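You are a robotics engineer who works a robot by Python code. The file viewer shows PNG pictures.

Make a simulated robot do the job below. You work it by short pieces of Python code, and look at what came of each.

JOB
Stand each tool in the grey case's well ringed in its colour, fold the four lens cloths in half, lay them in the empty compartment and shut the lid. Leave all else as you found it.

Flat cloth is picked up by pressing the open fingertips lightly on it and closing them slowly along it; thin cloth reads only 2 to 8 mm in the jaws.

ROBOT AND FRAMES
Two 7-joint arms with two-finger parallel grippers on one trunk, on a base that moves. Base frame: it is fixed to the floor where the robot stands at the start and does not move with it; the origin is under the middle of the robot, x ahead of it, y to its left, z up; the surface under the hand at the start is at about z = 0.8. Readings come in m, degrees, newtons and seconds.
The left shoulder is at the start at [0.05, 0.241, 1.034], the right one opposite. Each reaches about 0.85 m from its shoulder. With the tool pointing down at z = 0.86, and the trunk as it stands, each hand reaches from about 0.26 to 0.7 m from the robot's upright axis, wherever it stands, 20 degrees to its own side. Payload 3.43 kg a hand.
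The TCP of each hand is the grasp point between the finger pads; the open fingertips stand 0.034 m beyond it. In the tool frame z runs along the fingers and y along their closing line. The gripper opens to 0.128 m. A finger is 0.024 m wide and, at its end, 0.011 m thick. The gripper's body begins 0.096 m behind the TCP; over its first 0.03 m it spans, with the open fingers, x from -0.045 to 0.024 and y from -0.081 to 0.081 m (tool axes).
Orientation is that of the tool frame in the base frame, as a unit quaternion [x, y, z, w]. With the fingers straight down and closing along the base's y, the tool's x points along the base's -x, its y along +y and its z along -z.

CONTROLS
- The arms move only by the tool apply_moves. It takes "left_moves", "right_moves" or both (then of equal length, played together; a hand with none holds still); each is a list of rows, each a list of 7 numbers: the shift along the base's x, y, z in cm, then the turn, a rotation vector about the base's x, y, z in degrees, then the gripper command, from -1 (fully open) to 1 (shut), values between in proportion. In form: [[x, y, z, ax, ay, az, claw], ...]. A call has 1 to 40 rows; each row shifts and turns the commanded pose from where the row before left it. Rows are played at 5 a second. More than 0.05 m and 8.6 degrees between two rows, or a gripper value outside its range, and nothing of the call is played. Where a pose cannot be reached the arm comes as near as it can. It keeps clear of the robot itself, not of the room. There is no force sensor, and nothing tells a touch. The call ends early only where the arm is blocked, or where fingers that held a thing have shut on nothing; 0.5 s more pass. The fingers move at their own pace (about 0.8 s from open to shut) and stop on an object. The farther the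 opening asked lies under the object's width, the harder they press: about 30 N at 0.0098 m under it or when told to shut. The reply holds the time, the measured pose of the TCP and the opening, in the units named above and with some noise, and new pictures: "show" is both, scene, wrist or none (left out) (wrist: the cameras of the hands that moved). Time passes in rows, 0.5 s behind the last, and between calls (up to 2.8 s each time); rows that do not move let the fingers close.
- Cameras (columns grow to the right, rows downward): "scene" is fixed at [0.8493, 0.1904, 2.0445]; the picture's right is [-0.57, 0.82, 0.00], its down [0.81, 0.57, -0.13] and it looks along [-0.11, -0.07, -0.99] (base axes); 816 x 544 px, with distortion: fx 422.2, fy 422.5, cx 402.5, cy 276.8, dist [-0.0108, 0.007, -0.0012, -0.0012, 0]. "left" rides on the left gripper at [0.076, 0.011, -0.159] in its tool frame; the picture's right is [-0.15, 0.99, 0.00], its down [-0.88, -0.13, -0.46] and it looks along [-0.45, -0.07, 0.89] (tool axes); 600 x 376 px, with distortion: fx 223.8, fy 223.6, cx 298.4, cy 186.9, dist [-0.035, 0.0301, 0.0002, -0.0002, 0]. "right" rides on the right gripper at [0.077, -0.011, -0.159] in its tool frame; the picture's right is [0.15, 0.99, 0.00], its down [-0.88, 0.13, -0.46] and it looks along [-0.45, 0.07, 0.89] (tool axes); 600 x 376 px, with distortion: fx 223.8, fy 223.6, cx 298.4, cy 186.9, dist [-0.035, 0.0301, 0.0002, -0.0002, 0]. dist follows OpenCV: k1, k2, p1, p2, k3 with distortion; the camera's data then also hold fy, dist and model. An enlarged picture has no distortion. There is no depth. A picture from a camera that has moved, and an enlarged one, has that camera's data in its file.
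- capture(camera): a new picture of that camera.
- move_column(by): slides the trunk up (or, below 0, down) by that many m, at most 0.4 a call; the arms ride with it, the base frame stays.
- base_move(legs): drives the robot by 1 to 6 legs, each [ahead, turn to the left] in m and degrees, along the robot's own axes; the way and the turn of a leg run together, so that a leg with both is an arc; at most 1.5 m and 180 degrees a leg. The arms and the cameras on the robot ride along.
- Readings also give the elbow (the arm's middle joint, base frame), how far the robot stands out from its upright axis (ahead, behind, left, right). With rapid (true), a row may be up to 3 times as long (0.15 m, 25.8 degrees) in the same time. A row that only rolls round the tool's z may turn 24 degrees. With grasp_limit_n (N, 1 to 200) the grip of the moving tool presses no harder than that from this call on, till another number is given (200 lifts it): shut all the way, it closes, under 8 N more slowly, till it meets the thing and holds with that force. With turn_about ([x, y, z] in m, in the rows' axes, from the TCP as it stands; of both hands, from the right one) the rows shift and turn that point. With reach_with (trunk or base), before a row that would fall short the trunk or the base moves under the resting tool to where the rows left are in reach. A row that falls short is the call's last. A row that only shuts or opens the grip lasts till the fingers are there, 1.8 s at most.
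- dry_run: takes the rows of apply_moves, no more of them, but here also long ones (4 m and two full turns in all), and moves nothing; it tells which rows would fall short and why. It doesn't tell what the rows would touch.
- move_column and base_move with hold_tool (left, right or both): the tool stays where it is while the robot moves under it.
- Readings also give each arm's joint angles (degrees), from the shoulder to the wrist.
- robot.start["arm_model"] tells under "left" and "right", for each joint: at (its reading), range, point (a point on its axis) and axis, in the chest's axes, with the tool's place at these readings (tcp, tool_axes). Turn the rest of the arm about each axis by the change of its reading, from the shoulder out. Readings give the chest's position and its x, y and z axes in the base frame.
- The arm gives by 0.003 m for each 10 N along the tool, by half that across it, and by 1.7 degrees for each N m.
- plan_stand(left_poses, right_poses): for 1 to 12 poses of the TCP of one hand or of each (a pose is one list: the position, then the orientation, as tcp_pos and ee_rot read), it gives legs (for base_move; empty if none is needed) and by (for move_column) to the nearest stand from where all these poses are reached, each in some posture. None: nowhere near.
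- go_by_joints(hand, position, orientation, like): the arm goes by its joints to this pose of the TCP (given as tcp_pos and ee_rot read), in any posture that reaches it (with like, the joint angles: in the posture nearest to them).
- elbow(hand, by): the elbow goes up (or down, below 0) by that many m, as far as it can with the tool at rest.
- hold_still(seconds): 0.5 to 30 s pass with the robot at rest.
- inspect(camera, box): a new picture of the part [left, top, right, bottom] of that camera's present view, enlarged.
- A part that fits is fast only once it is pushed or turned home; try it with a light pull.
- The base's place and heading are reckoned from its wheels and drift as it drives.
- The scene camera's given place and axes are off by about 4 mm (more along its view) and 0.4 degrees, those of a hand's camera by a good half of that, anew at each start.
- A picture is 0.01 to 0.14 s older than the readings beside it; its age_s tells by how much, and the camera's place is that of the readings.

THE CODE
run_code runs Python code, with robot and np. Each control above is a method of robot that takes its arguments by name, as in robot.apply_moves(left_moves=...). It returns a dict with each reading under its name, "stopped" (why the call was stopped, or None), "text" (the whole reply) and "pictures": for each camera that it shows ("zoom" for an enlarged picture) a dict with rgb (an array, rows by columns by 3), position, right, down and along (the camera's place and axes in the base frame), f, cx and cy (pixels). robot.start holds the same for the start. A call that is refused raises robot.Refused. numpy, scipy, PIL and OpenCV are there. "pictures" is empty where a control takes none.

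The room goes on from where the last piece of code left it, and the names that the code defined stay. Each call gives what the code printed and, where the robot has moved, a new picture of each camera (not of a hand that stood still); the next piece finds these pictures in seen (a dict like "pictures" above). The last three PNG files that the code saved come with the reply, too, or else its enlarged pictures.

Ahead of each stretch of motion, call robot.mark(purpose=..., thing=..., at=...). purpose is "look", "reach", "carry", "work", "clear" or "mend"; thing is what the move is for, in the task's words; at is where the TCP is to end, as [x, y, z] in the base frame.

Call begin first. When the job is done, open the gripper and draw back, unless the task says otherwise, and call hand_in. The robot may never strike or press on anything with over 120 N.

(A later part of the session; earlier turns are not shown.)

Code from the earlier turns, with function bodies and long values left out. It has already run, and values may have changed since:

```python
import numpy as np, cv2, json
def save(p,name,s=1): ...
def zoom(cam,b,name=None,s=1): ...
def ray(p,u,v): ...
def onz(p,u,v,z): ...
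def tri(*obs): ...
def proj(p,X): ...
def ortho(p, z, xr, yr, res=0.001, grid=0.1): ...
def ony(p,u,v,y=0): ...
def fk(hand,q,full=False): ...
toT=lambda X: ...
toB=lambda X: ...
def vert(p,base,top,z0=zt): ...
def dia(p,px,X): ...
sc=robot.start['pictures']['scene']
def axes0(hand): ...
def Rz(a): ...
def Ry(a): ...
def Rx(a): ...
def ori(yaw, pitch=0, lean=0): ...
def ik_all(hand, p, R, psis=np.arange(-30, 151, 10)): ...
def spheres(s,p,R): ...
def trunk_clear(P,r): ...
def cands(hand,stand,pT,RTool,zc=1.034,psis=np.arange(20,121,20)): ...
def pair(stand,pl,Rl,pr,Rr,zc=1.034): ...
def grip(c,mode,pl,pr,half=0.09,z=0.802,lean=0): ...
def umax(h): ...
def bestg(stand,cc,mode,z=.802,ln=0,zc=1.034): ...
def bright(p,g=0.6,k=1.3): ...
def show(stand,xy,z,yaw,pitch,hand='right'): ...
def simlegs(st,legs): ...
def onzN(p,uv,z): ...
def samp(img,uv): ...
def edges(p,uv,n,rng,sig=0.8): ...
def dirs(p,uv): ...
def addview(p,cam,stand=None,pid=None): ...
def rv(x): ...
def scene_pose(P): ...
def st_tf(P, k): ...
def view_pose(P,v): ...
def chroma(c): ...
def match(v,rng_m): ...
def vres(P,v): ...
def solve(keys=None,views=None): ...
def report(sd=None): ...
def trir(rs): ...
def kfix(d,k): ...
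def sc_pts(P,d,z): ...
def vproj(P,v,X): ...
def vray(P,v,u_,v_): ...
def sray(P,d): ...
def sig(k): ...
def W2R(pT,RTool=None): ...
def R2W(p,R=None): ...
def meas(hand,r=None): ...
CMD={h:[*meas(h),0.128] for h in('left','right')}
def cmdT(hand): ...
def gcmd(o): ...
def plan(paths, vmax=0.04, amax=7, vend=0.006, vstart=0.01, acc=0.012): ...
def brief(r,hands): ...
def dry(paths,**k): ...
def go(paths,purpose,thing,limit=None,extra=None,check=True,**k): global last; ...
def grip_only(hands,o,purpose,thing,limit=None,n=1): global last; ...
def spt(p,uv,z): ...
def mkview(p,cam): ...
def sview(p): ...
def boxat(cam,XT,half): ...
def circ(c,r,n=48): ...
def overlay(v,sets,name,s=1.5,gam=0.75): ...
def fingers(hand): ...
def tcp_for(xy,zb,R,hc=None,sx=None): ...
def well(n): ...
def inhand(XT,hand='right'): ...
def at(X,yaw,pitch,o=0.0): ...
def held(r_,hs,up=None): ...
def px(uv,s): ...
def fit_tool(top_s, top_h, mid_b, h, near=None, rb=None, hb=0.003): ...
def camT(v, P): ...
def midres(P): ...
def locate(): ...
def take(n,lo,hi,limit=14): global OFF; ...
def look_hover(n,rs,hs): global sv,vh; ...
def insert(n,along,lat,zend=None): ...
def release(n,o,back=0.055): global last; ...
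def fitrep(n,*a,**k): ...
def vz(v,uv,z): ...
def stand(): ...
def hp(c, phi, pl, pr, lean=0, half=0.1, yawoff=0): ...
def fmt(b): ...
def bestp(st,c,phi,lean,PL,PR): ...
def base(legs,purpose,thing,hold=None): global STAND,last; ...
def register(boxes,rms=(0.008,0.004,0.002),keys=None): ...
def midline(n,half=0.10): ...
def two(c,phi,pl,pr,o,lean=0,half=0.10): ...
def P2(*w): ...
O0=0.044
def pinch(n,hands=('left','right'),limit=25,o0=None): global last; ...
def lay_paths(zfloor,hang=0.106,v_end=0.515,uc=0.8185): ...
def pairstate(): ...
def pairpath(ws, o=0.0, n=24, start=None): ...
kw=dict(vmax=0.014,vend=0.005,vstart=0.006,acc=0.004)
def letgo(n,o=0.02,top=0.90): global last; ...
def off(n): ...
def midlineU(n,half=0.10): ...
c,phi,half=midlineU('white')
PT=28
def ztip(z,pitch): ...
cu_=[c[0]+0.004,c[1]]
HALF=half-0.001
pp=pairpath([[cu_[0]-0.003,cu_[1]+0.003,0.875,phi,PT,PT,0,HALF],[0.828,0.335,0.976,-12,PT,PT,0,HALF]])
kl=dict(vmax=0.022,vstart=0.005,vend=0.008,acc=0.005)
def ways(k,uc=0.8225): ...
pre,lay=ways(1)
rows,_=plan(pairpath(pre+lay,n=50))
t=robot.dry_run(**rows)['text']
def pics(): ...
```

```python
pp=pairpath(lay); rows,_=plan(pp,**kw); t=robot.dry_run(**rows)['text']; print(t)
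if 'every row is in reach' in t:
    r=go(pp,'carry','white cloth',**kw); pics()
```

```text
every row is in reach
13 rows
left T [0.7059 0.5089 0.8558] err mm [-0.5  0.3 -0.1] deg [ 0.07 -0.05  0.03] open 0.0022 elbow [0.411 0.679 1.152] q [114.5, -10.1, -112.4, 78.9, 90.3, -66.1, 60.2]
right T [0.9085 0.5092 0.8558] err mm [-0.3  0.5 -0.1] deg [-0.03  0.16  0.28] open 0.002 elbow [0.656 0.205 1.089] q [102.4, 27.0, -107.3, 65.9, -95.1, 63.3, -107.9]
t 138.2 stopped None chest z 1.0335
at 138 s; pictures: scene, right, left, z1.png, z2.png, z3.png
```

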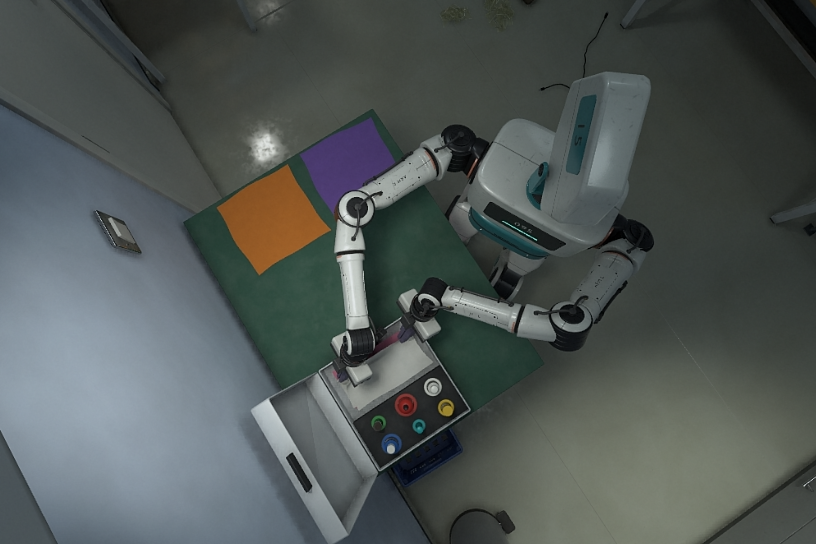

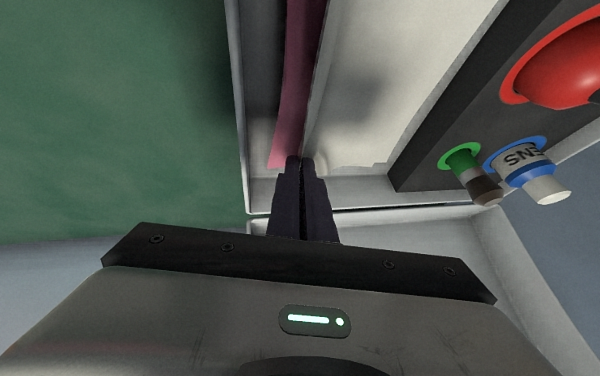

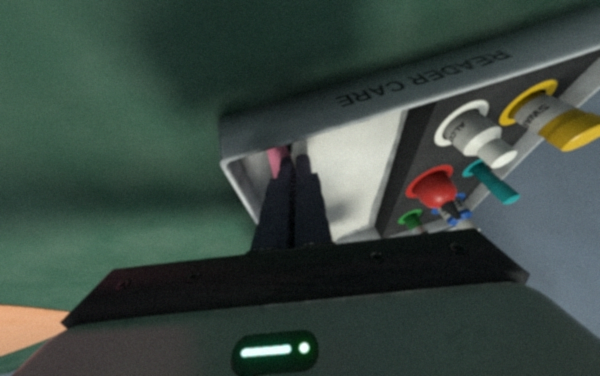

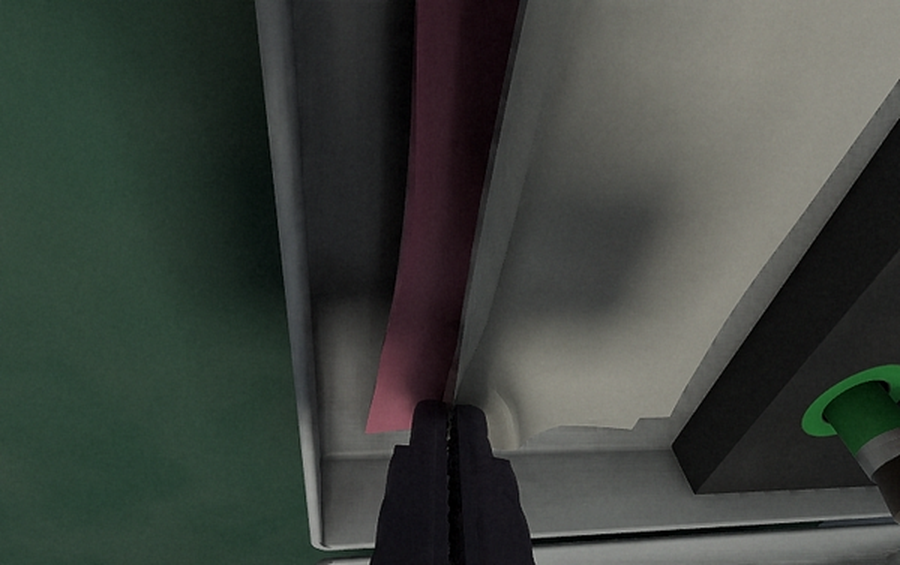

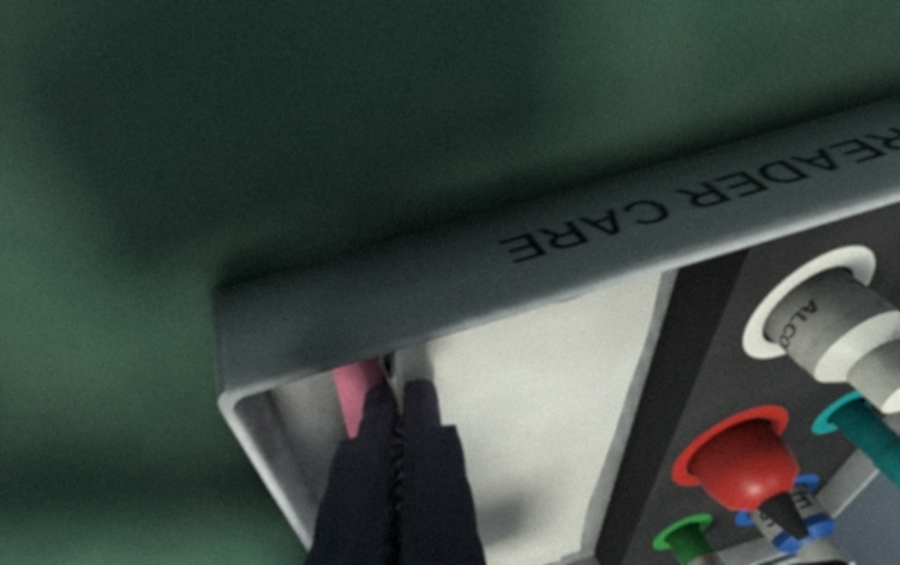

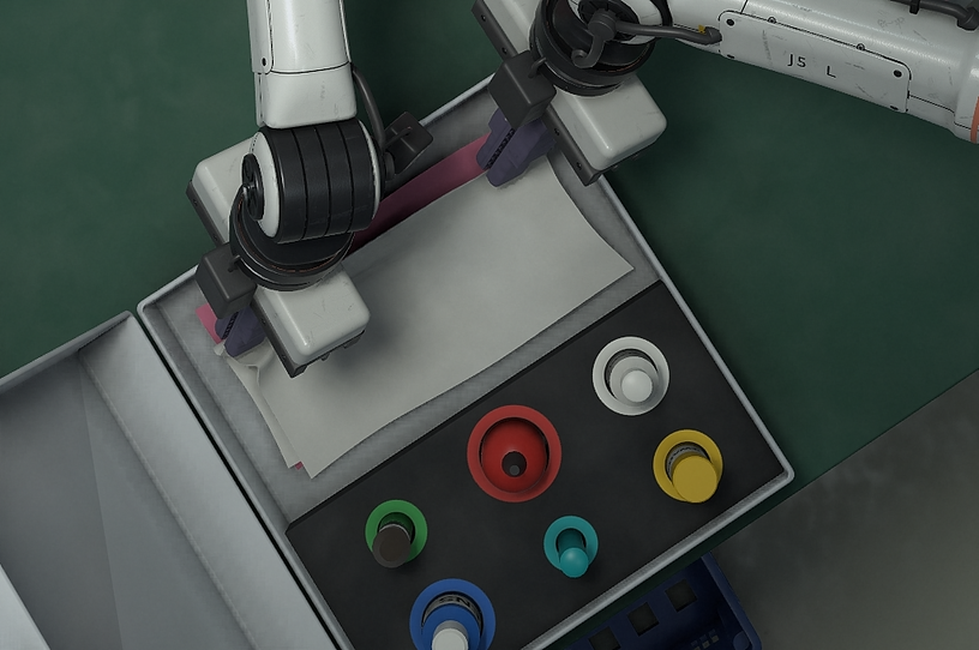

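```python
letgo('white')
```

```text
every row is in reach
left T [0.6994 0.4914 0.9297] err mm [-0.4  0.1  0.2] deg [-0.05 -0.05  0.05] open 0.0202 elbow [0.391 0.691 1.184] q [120.3, -6.1, -105.3, 81.4, 94.2, -67.6, 59.5]
right T [0.9023 0.4917 0.9299] err mm [0.1 0.3 0.4] deg [-0.11 -0.17 -0.09] open 0.02 elbow [0.647 0.201 1.128] q [110.4, 26.8, -107.0, 68.1, -95.4, 72.9, -108.4]
t 140.8 stopped None chest z 1.034
at 141 s; pictures: scene, right, left, z1.png, z2.png, z3.png
```

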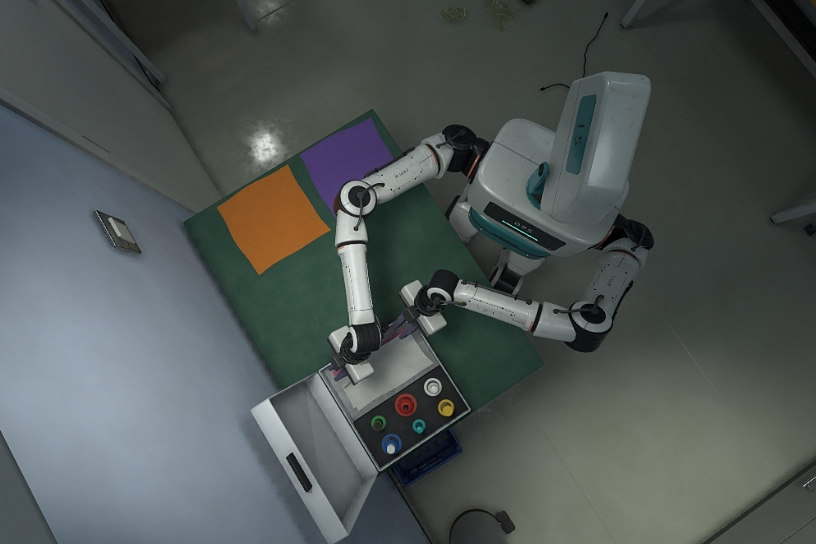

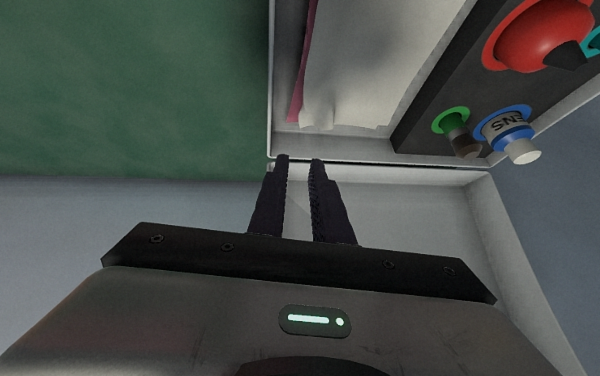

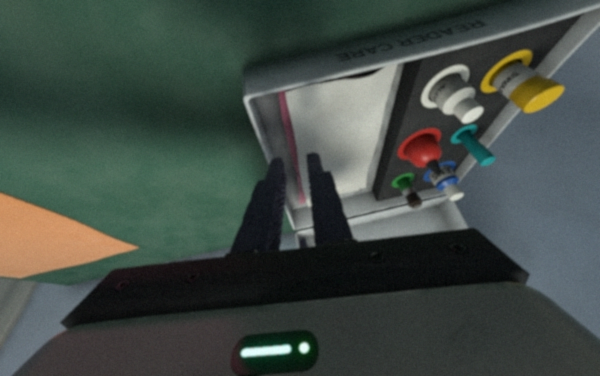

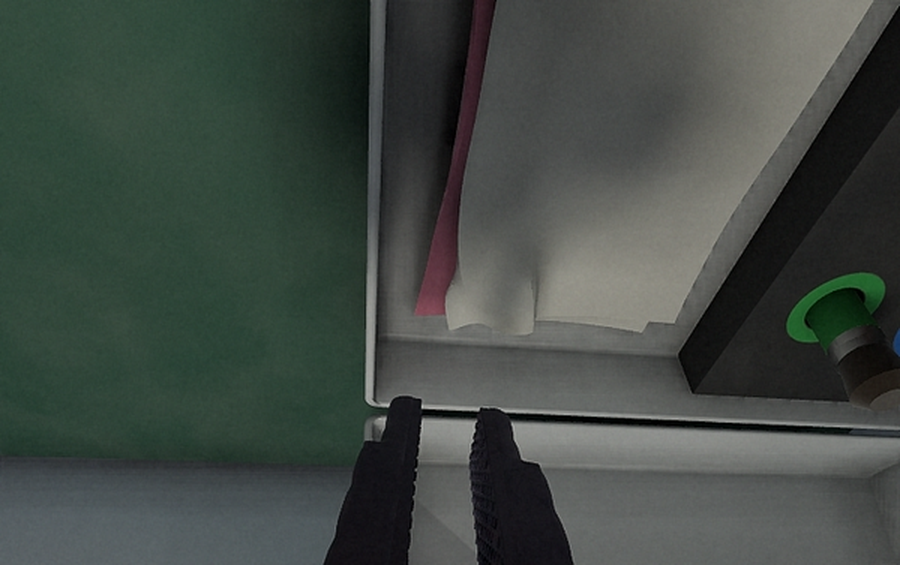

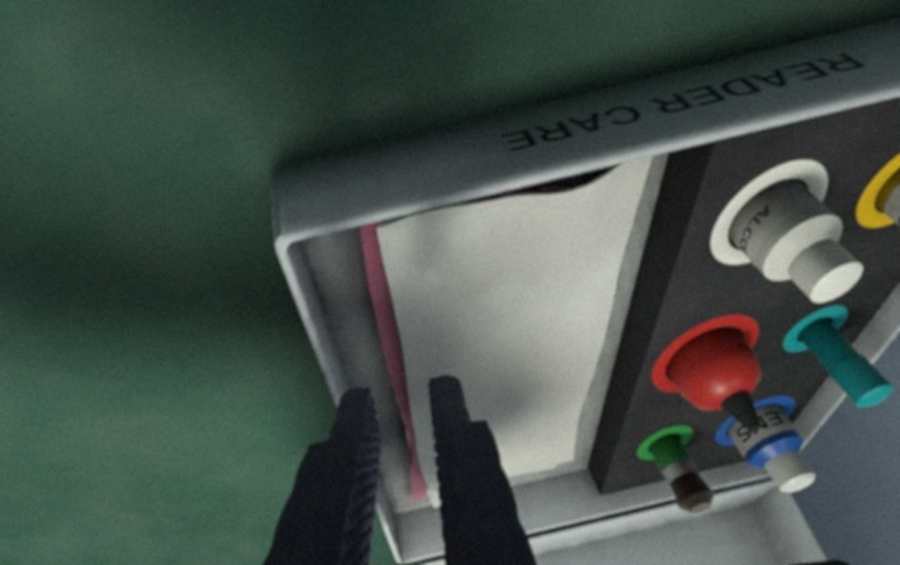

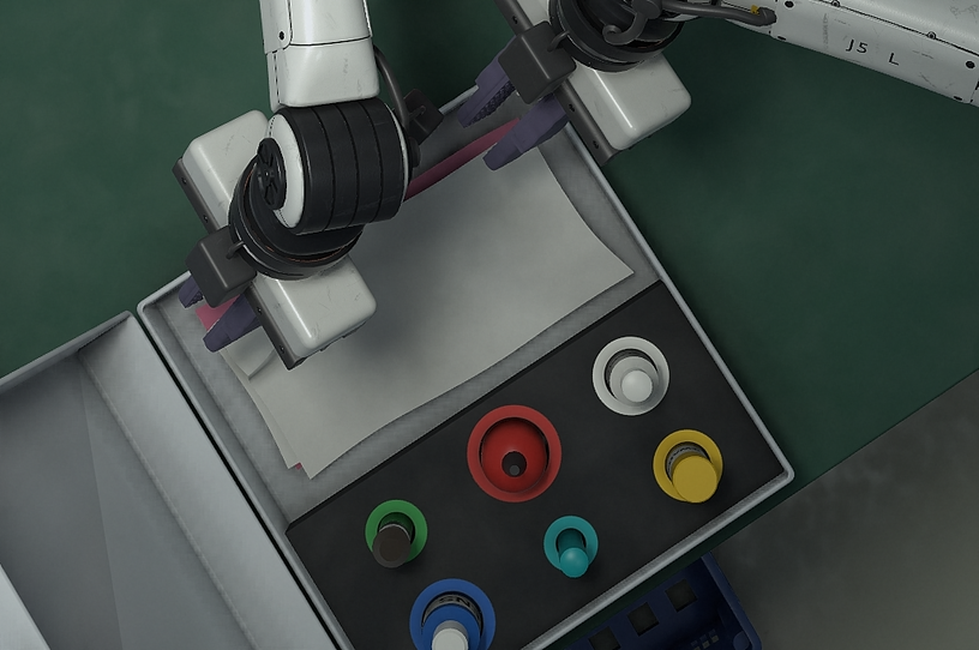

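```python
def tilted(ml,pitch,inset_near=0.017,inset_far=0.019):
    # ml: midline for pinch points 0.025 in from each end; returns the pair centre so that the touching corners lie the given insets in from the ends
    c,phi,half=ml; e=np.array([np.cos(np.radians(phi)),np.sin(np.radians(phi))]); k=0.012*np.cos(np.radians(pitch))
    a=c-e*(half+0.025-inset_near-k); b=c+e*(half+0.025-inset_far+k); m=(a+b)/2
    return m,phi,np.linalg.norm(b-a)/2,(m-c)@e
mp=midline('purple'); PT=22
c,phi,half,sh=tilted(mp,PT); print(c,phi,half,sh)
for h_ in (-12,-18,-25):
    print(h_,fmt(pair((0.197,0.378,h_),*hp([*c,0.805],phi,PT,PT,0,half))))
mo=midlineU('orange'); co,phio,halfo,sho=tilted(mo,30); print(co,phio,halfo,sho)
for stx in [(0.226,0.10,4),(0.226,0.14,3),(0.226,0.17,2),(0.222,0.10,9)]:
    print(stx,fmt(pair(stx,*hp([*co,0.805],phio,30,30,0,halfo))))
for uv in [(541,89),(585,70),(606,14),(455,14),(497,14)]: print(toT(onz(sc,*uv,0)))
save(zoom('scene',[420,0,700,130]),'z1.png')
```

```text
purple -1 near -0.1202 far 0.1277 side -0.1222
purple 1 near -0.1205 far 0.1270 side 0.1307
[ 0.5677 -0.0102] -93.29173188784912 0.10847177067287654 0.01012620625480143
-12 sc0.047 psi 80/100 gap 0.056 L 0.494/0.401 [86, -4, -81, 80, 83, -76, 2] [110, 60, -111, 106, -100, 96, -55]
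-18 sc0.056 psi 100/100 gap 0.056 L 0.472/0.425 [99, 4, -96, 86, 96, -63, 7] [105, 50, -106, 99, -100, 96, -58]
-25 sc0.056 psi 120/120 gap 0.056 L 0.445/0.455 [113, 9, -114, 94, 109, -48, 10] [117, 33, -126, 91, -87, 81, -60]
orange -1 right -0.1252 left 0.1215 end -0.1199
orange 1 right -0.1262 left 0.1200 end 0.1334
[0.8725 0.0034] -0.00046263186839319077 0.1086390242475301 0.009392304845413287
(0.226, 0.1, 4) sc0.026 psi 80/100 gap 0.026 L 0.503/0.571 [84, -9, -83, 77, 53, -92, 79] [95, 14, -100, 49, -101, 64, -135]
(0.226, 0.14, 3) sc0.018 psi 80/100 gap 0.018 L 0.527/0.567 [85, -16, -83, 68, 53, -91, 79] [95, 18, -100, 52, -100, 62, -138]
(0.226, 0.17, 2) sc0.007 psi 100/100 gap 0.009 L 0.546/0.566 [96, -21, -96, 61, 69, -81, 83] [95, 20, -101, 52, -99, 62, -141]
(0.222, 0.1, 9) sc0.019 psi 100/120 gap 0.034 L 0.523/0.553 [96, -16, -96, 70, 69, -78, 81] [105, 20, -122, 58, -86, 55, -130]
[-0.5691 -0.1682  0.    ]
[-0.8257 -0.1315  0.    ]
[-1.1098 -0.3325  0.    ]
[-0.4281 -0.7653  0.    ]
[-0.6174 -0.6451  0.    ]
at 141 s; pictures: z1.png
```

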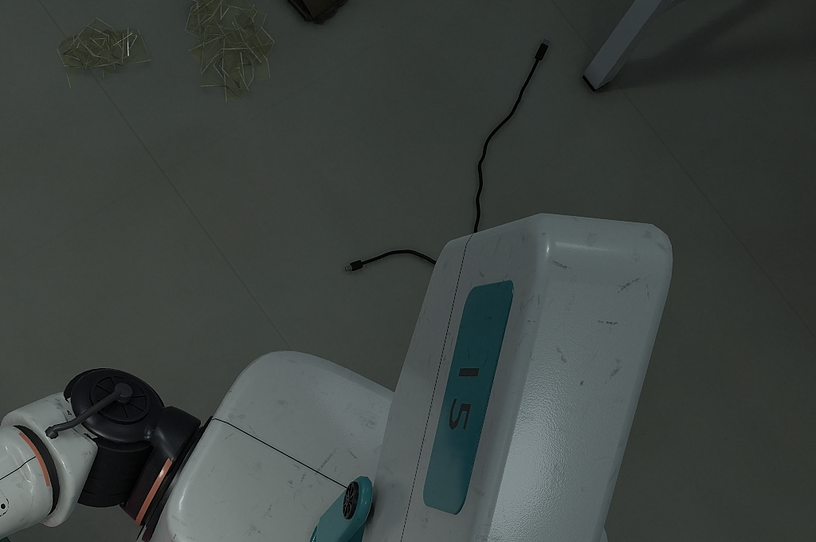

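```python
base([[0,-44]],'reach','purple cloth')
register([('right',[0,0,330,250]),('right',[270,0,600,250]),('left',[0,0,330,260]),('left',[270,0,600,260])],rms=(0.008,0.004,0.002))
print(pairstate())
pp=pairpath([[c[0]+0.008,c[1]+0.002,0.85,phi+4,PT+1,PT+1,0,half],[*c,ztip(0.82,PT),phi,PT,PT,0,half],[*c,ztip(0.7995,PT),phi,PT,PT,0,half]],o=O0,n=30)
kr=dict(vmax=0.035,vend=0.002,acc=0.008)
rows,_=plan(pp,**kr); t=robot.dry_run(**rows)['text']; print(t)
```

```text
None stand [  0.197   0.378 -17.229] planned [  0.1966   0.3781 -16.6287]
left T [0.6352 0.1064 0.9294] err mm [0. 0. 0.] deg [0. 0. 0.] open 0.0202 elbow [0.556 0.465 1.184] q [120.2, -6.0, -105.3, 81.4, 94.1, -67.6, 59.4]
right T [ 0.7793 -0.0358  0.9295] err mm [0. 0. 0.] deg [0. 0. 0.] open 0.02 elbow [ 0.394 -0.064  1.127] q [110.3, 26.8, -106.9, 68.0, -95.4, 72.9, -108.5]
t 143.6 stopped None chest z 1.0341
st [3.5964 6.5388 2.9181] +- [0.4978 0.3412 0.8268] [('right', 51, 0.14), ('right', 65, 0.1), ('left', 105, 0.21), ('left', 84, 0.18)]
stand [  0.197   0.38  -17.533]
[  0.7203   0.0257   0.9    -44.9167  29.0601  29.1409   7.0252   0.1012]
every row is in reach
at 144 s; pictures: scene, right, left, 230_zoom.png, 231_zoom.png, 232_zoom.png
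```

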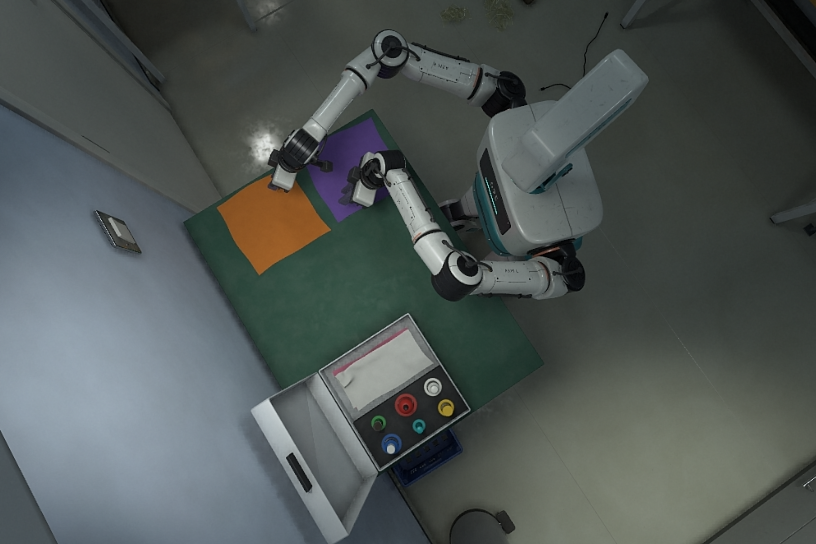

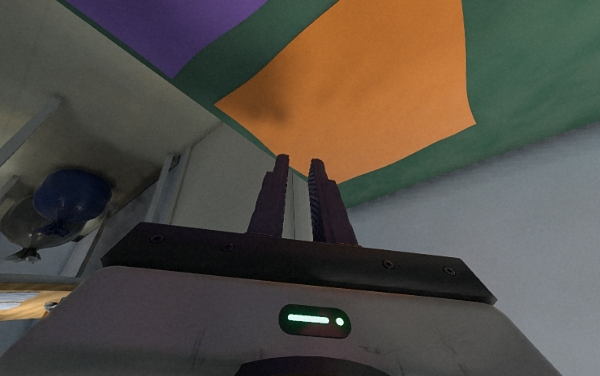

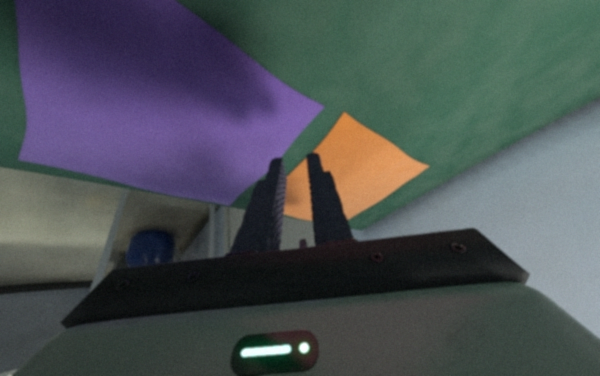

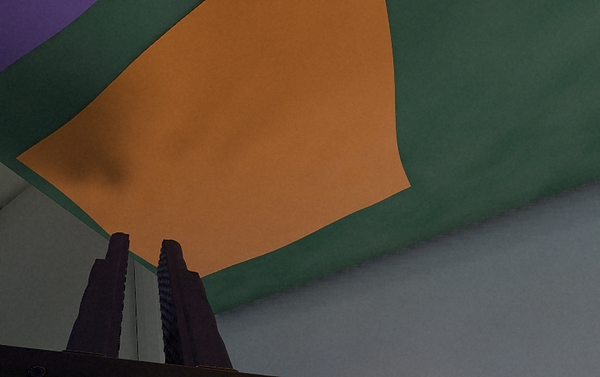

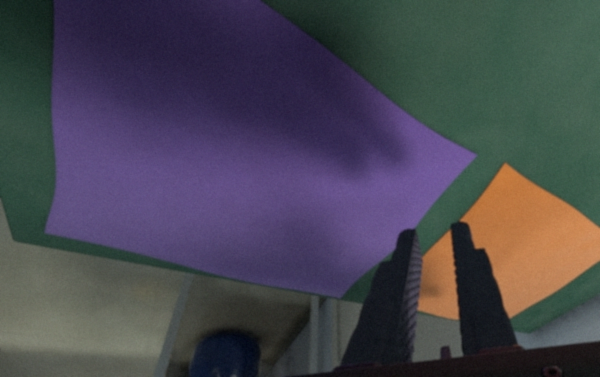

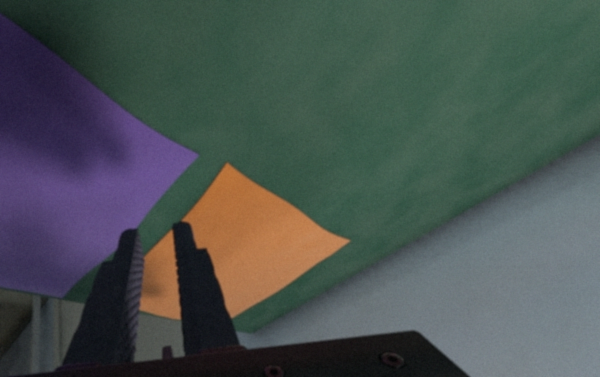

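```python
r=go(pp,'reach','purple cloth',**kr)
ez=[(meas(h)[0]-CMD[h][0])[2] for h in CMD]; print(ez)
if min(ez)>0.0007:
    pinch('purple')
save(zoom('right',[150,60,450,220]),'z1.png',1.5); save(zoom('left',[150,60,450,220]),'z2.png',1.5); save(zoom('scene',[285,105,425,235]),'z3.png',1.2)
```

```text
13 rows
left T [0.5748 0.1112 0.8376] err mm [0.2 0.4 2.1] deg [-0.15 -0.16 -0.1 ] open 0.0442 elbow [0.606 0.497 1.097] q [102.4, 2.4, -100.5, 85.6, 100.8, -59.1, 6.2]
right T [ 0.5617 -0.1055  0.8373] err mm [-0.5  0.3  1.8] deg [-0.14 -0.11  0.15] open 0.0439 elbow [ 0.297 -0.138  1.109] q [112.7, 49.4, -116.7, 99.7, -95.7, 90.6, -57.0]
t 146.5 stopped None chest z 1.0341
[np.float64(0.002080469823738329), np.float64(0.001780469823738362)]
left T [0.5742 0.1109 0.8376] err mm [-0.5  0.2  2.1] deg [-0.46 -0.16  0.17] open 0.0022 elbow [0.606 0.497 1.097] q [102.3, 2.4, -100.4, 85.8, 100.4, -59.1, 6.7]
right T [ 0.5623 -0.1051  0.8373] err mm [0.1 0.7 1.8] deg [-0.17  0.08  0.28] open 0.0023 elbow [ 0.298 -0.138  1.109] q [112.6, 49.2, -116.6, 99.6, -95.7, 90.8, -57.1]
t 150.2 stopped None chest z 1.0339
at 150 s; pictures: scene, right, left, z1.png, z2.png, z3.png
```

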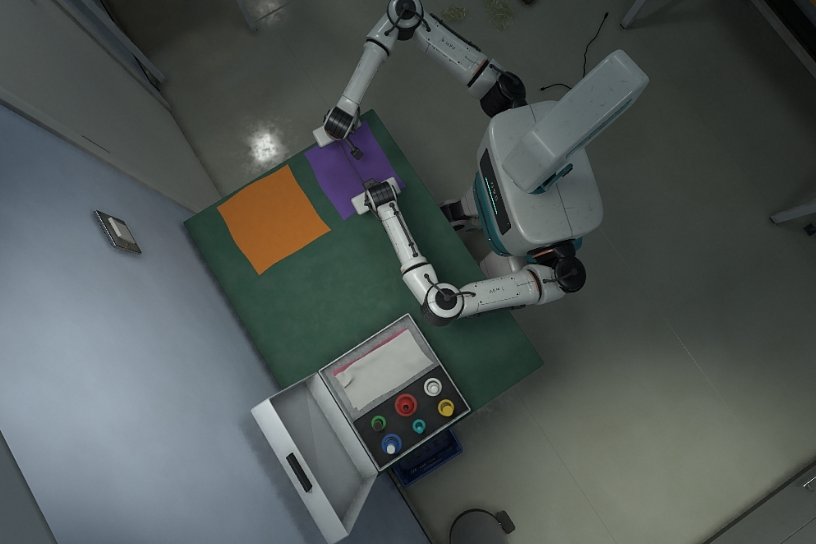

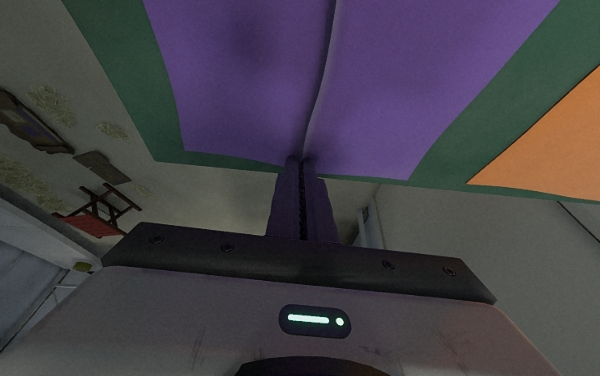

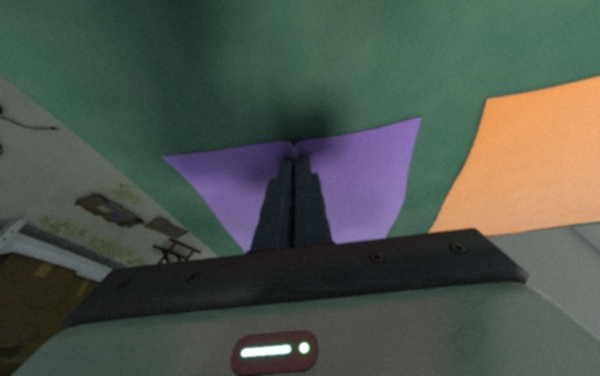

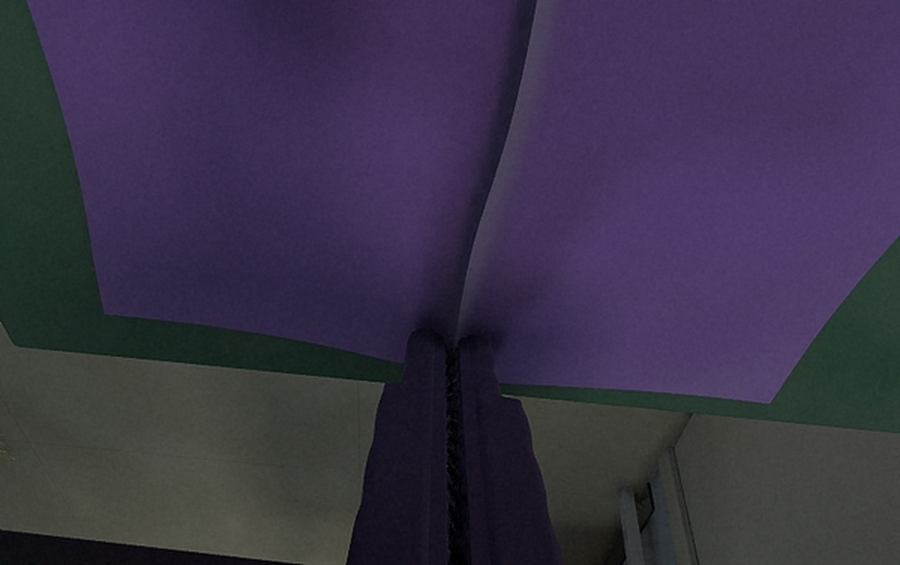

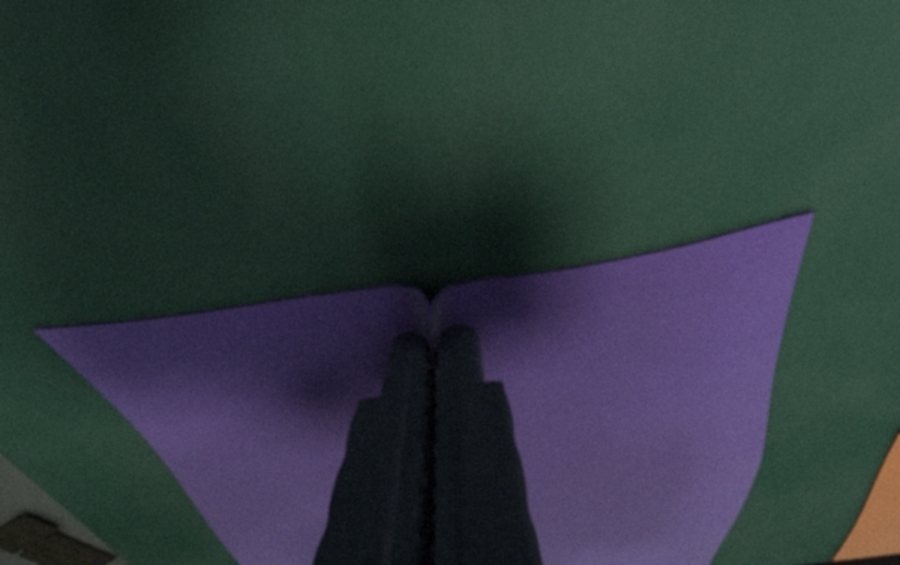

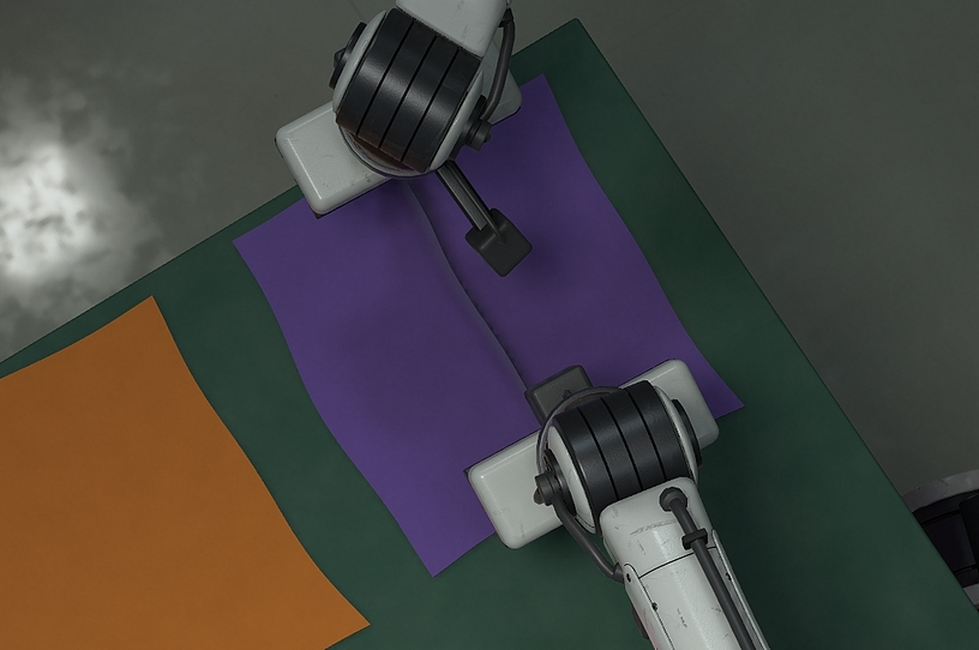

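```python
off('purple'); HALF=half-0.001
pp=pairpath([[c[0],c[1]+0.002,0.895,phi,PT,PT,0,HALF],[0.60,0.008,0.952,-86,23,23,1,HALF],[0.755,0.088,0.976,-50,26,26,8,HALF]],n=40)
kl=dict(vmax=0.024,vstart=0.005,vend=0.008,acc=0.005)
rows,_=plan(pp,**kl); t=robot.dry_run(**rows)['text']; print(t)
if 'every row is in reach' in t:
    r=go(pp,'work','purple cloth',**kl)
    save(zoom('right',[150,0,450,220]),'z1.png',1.5); save(zoom('left',[150,30,450,230]),'z2.png',1.5); save(zoom('scene',[250,130,430,300]),'z3.png',1.2)
```

```text
every row is in reach
20 rows
left T [0.6733 0.1786 1.0059] err mm [ 0.2 -0.4 -0.4] deg [0.04 0.14 0.03] open 0.0022 elbow [0.568 0.538 1.209] q [125.2, 7.7, -100.8, 83.6, 102.3, -74.5, 41.3]
right T [0.8106 0.0139 1.0056] err mm [-0.6 -0.4 -0.7] deg [ 0.09 -0.26 -0.14] open 0.0023 elbow [0.433 0.016 1.149] q [112.8, 10.1, -101.4, 43.2, -89.9, 83.3, -113.5]
t 154.7 stopped None chest z 1.0331
at 156 s; pictures: scene, right, left, z1.png, z2.png, z3.png
```

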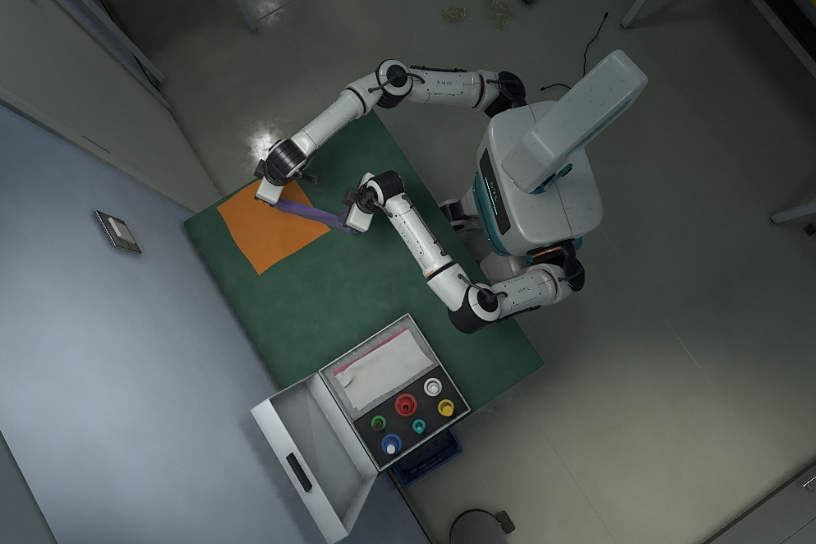

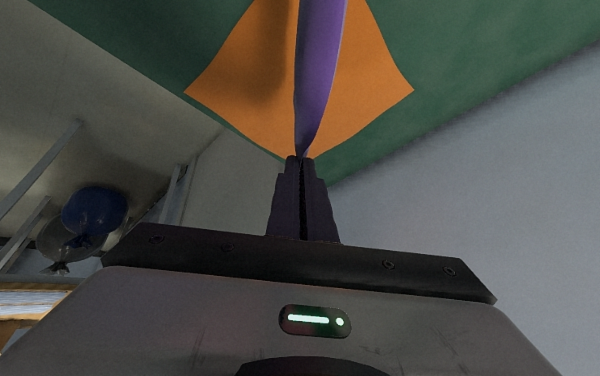

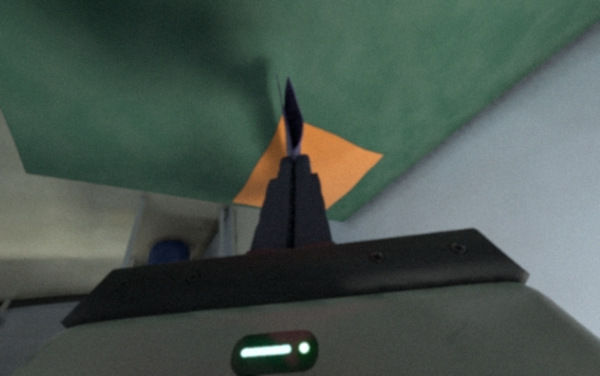

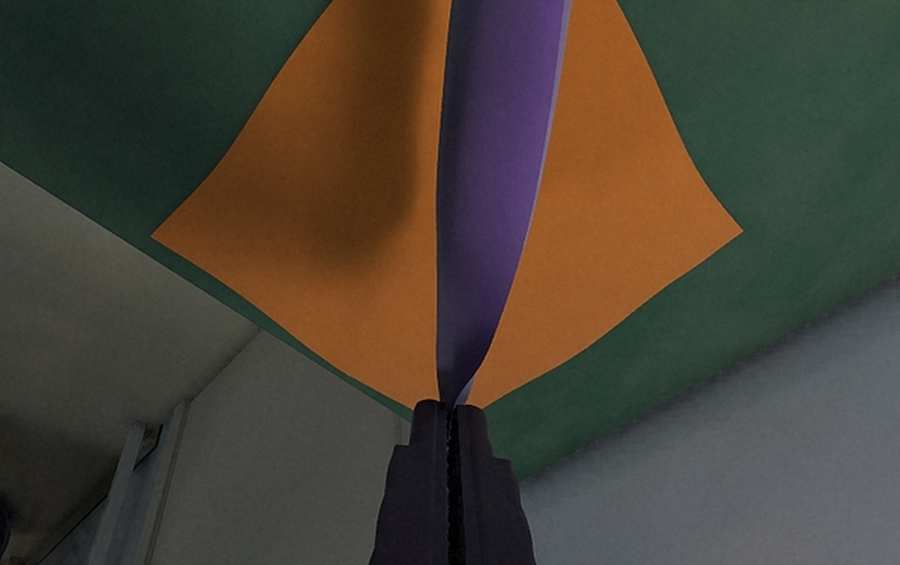

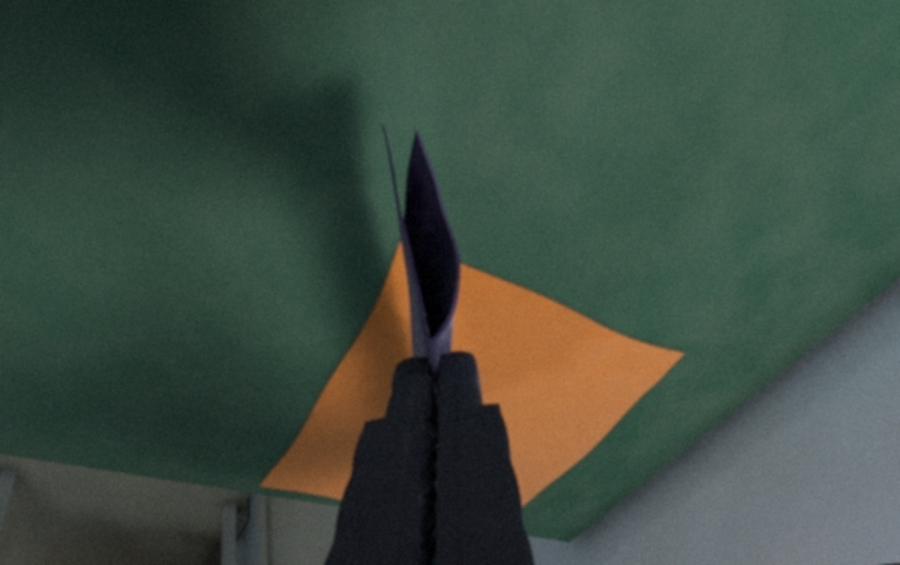

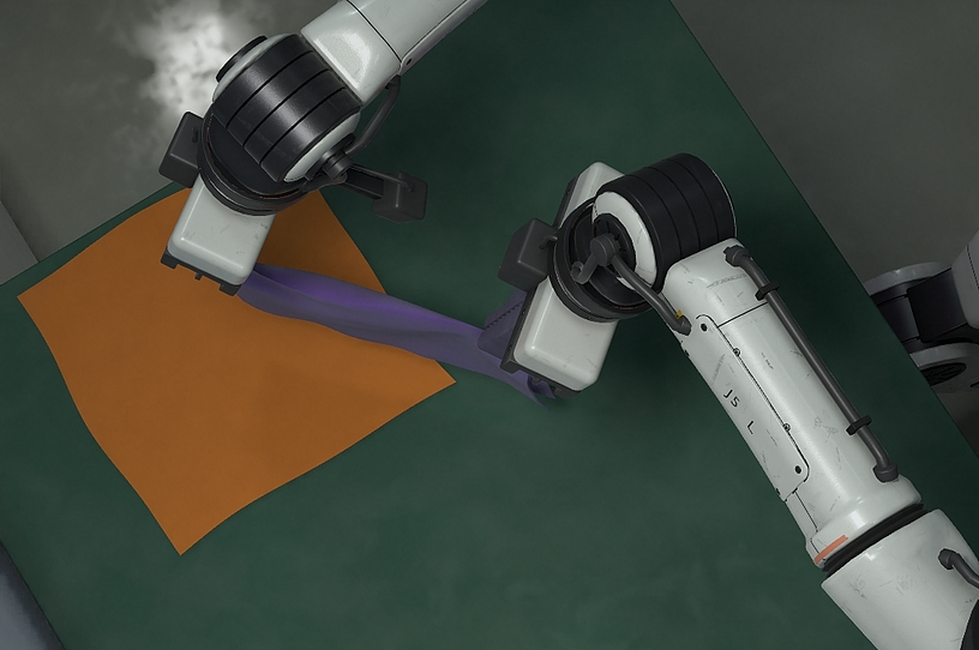

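```python
base([[0,45.5]],'carry','purple cloth')
register([('right',[0,0,330,250]),('right',[270,0,600,250]),('left',[270,0,600,260])],rms=(0.004,0.0025,0.002))
print(pairstate())
uc=0.828
pre=[[uc-0.008,0.60,0.966,-1,28,28,14,HALF],[uc,0.622,0.937,0,28,28,19,HALF]]
lay=[[uc,0.614,0.913,0,27,27,19,HALF],[uc,0.583,0.879,0,25,25,17,HALF],[uc,0.513,0.831,0,22,22,12,HALF+0.0005]]
rows,_=plan(pairpath(pre+lay,n=50)); t=robot.dry_run(**rows)['text']; print(t)
if 'every row is in reach' in t:
    r=go(pairpath(pre),'carry','purple cloth',vmax=0.025,vend=0.005,vstart=0.007,acc=0.005); pics()
```

```text
None stand [ 0.197  0.38  27.467] planned [ 0.197   0.3802 27.9672]
left T [0.6753 0.5767 1.0059] err mm [0. 0. 0.] deg [0. 0. 0.] open 0.0022 elbow [0.346 0.756 1.209] q [125.2, 7.8, -100.7, 83.7, 102.2, -74.6, 41.3]
right T [0.8895 0.5583 1.0058] err mm [0. 0. 0.] deg [0. 0. 0.] open 0.0023 elbow [0.623 0.292 1.149] q [112.7, 10.0, -101.3, 42.9, -89.8, 83.3, -114.0]
t 158.6 stopped None chest z 1.0331
st [ 2.7331  8.9232 10.8704] +- [0.4032 0.4356 1.2156] [('right', 39, 0.08), ('right', 86, 0.06), ('left', 172, 0.36)]
stand [ 0.196  0.379 27.923]
[ 0.7953  0.5735  0.9756 -4.4278 25.8603 26.0442  8.1072  0.1075]
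every row is in reach
7 rows
left T [0.7045 0.6123 0.9653] err mm [-0.1  0.1 -0.1] deg [ 0.16 -0.02  0.17] open 0.0021 elbow [0.363 0.734 1.197] q [122.9, 2.3, -108.1, 81.2, 91.8, -74.0, 45.3]
right T [0.9188 0.6121 0.965 ] err mm [-0.8 -0.2 -0.4] deg [-0.04 -0.16  0.1 ] open 0.0023 elbow [0.63  0.306 1.113] q [105.6, 8.6, -98.7, 37.7, -90.6, 68.2, -116.3]
t 162.1 stopped None chest z 1.0331
at 163 s; pictures: scene, right, left, z1.png, z2.png, z3.png
```

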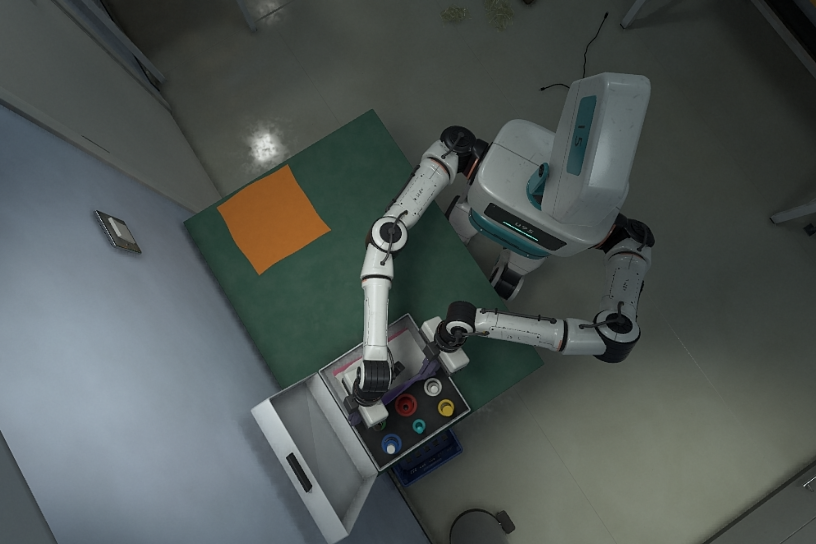

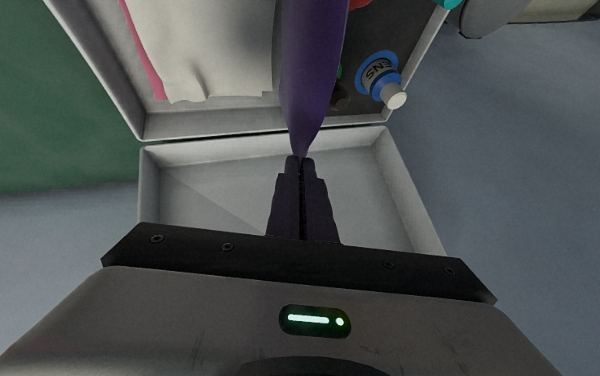

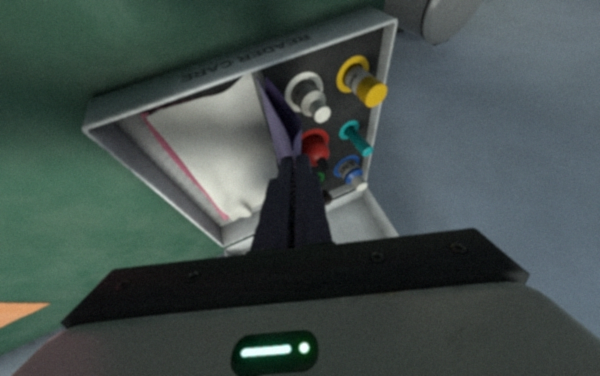

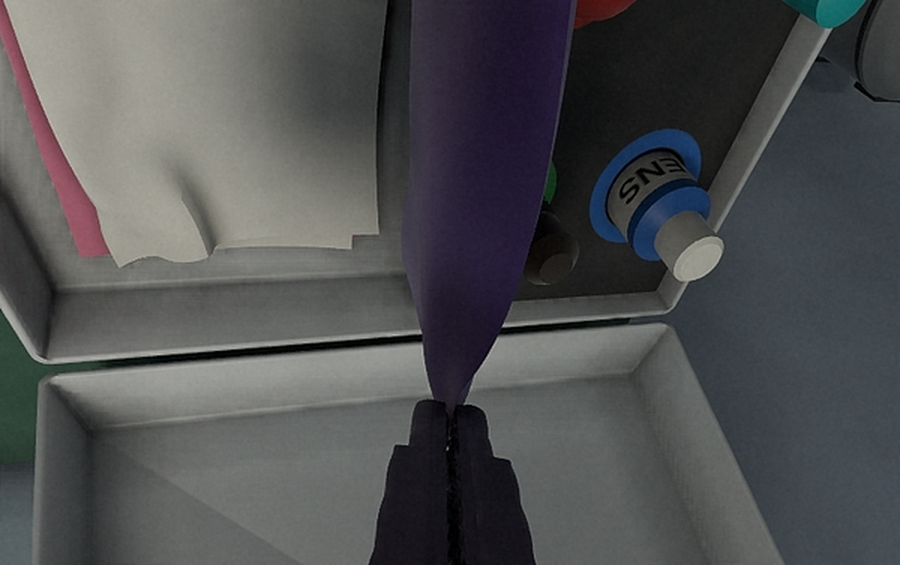

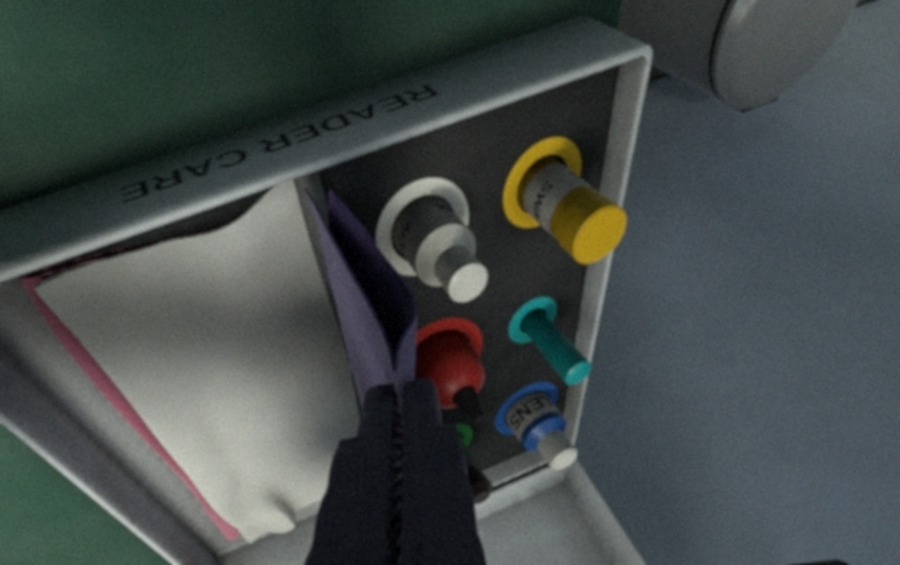

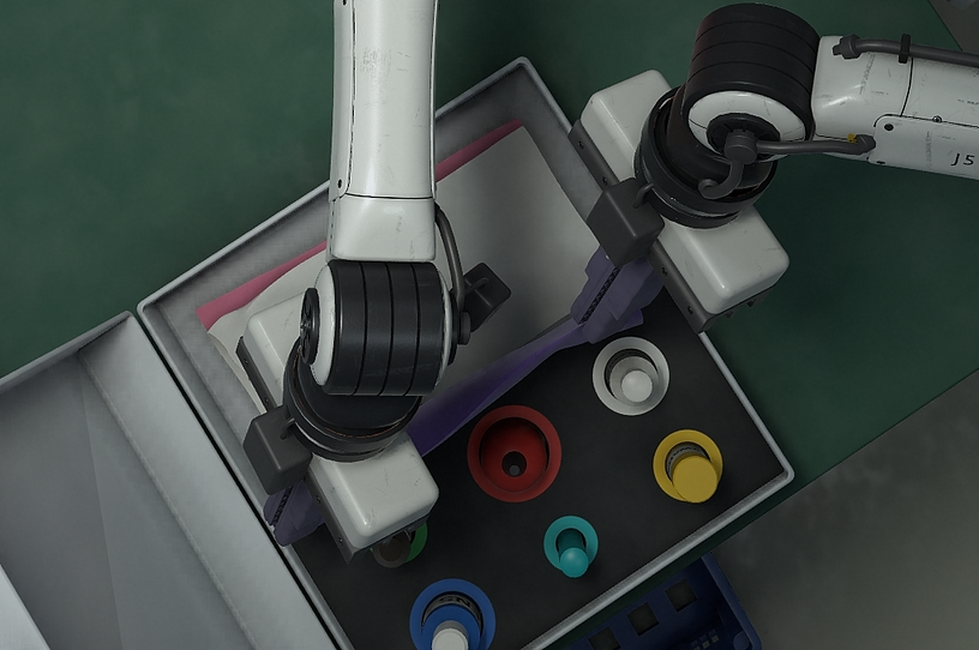

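```python
pp=pairpath(lay); rows,_=plan(pp,**kw); t=robot.dry_run(**rows)['text']; print(t)
if 'every row is in reach' in t:
    r=go(pp,'carry','purple cloth',**kw); pics()
```

```text
every row is in reach
13 rows
left T [0.707  0.5072 0.8625] err mm [-0.3  0.8  0.7] deg [-0.   -0.3  -0.12] open 0.0021 elbow [0.412 0.672 1.142] q [112.6, -12.2, -109.2, 72.5, 93.4, -70.9, 54.3]
right T [0.9228 0.5062 0.862 ] err mm [-0.5 -0.2  0.2] deg [ 0.14  0.21 -0.13] open 0.0023 elbow [0.66  0.216 1.079] q [100.1, 26.5, -102.0, 57.7, -91.8, 67.5, -116.5]
t 165.8 stopped None chest z 1.0331
at 166 s; pictures: scene, right, left, z1.png, z2.png, z3.png
```

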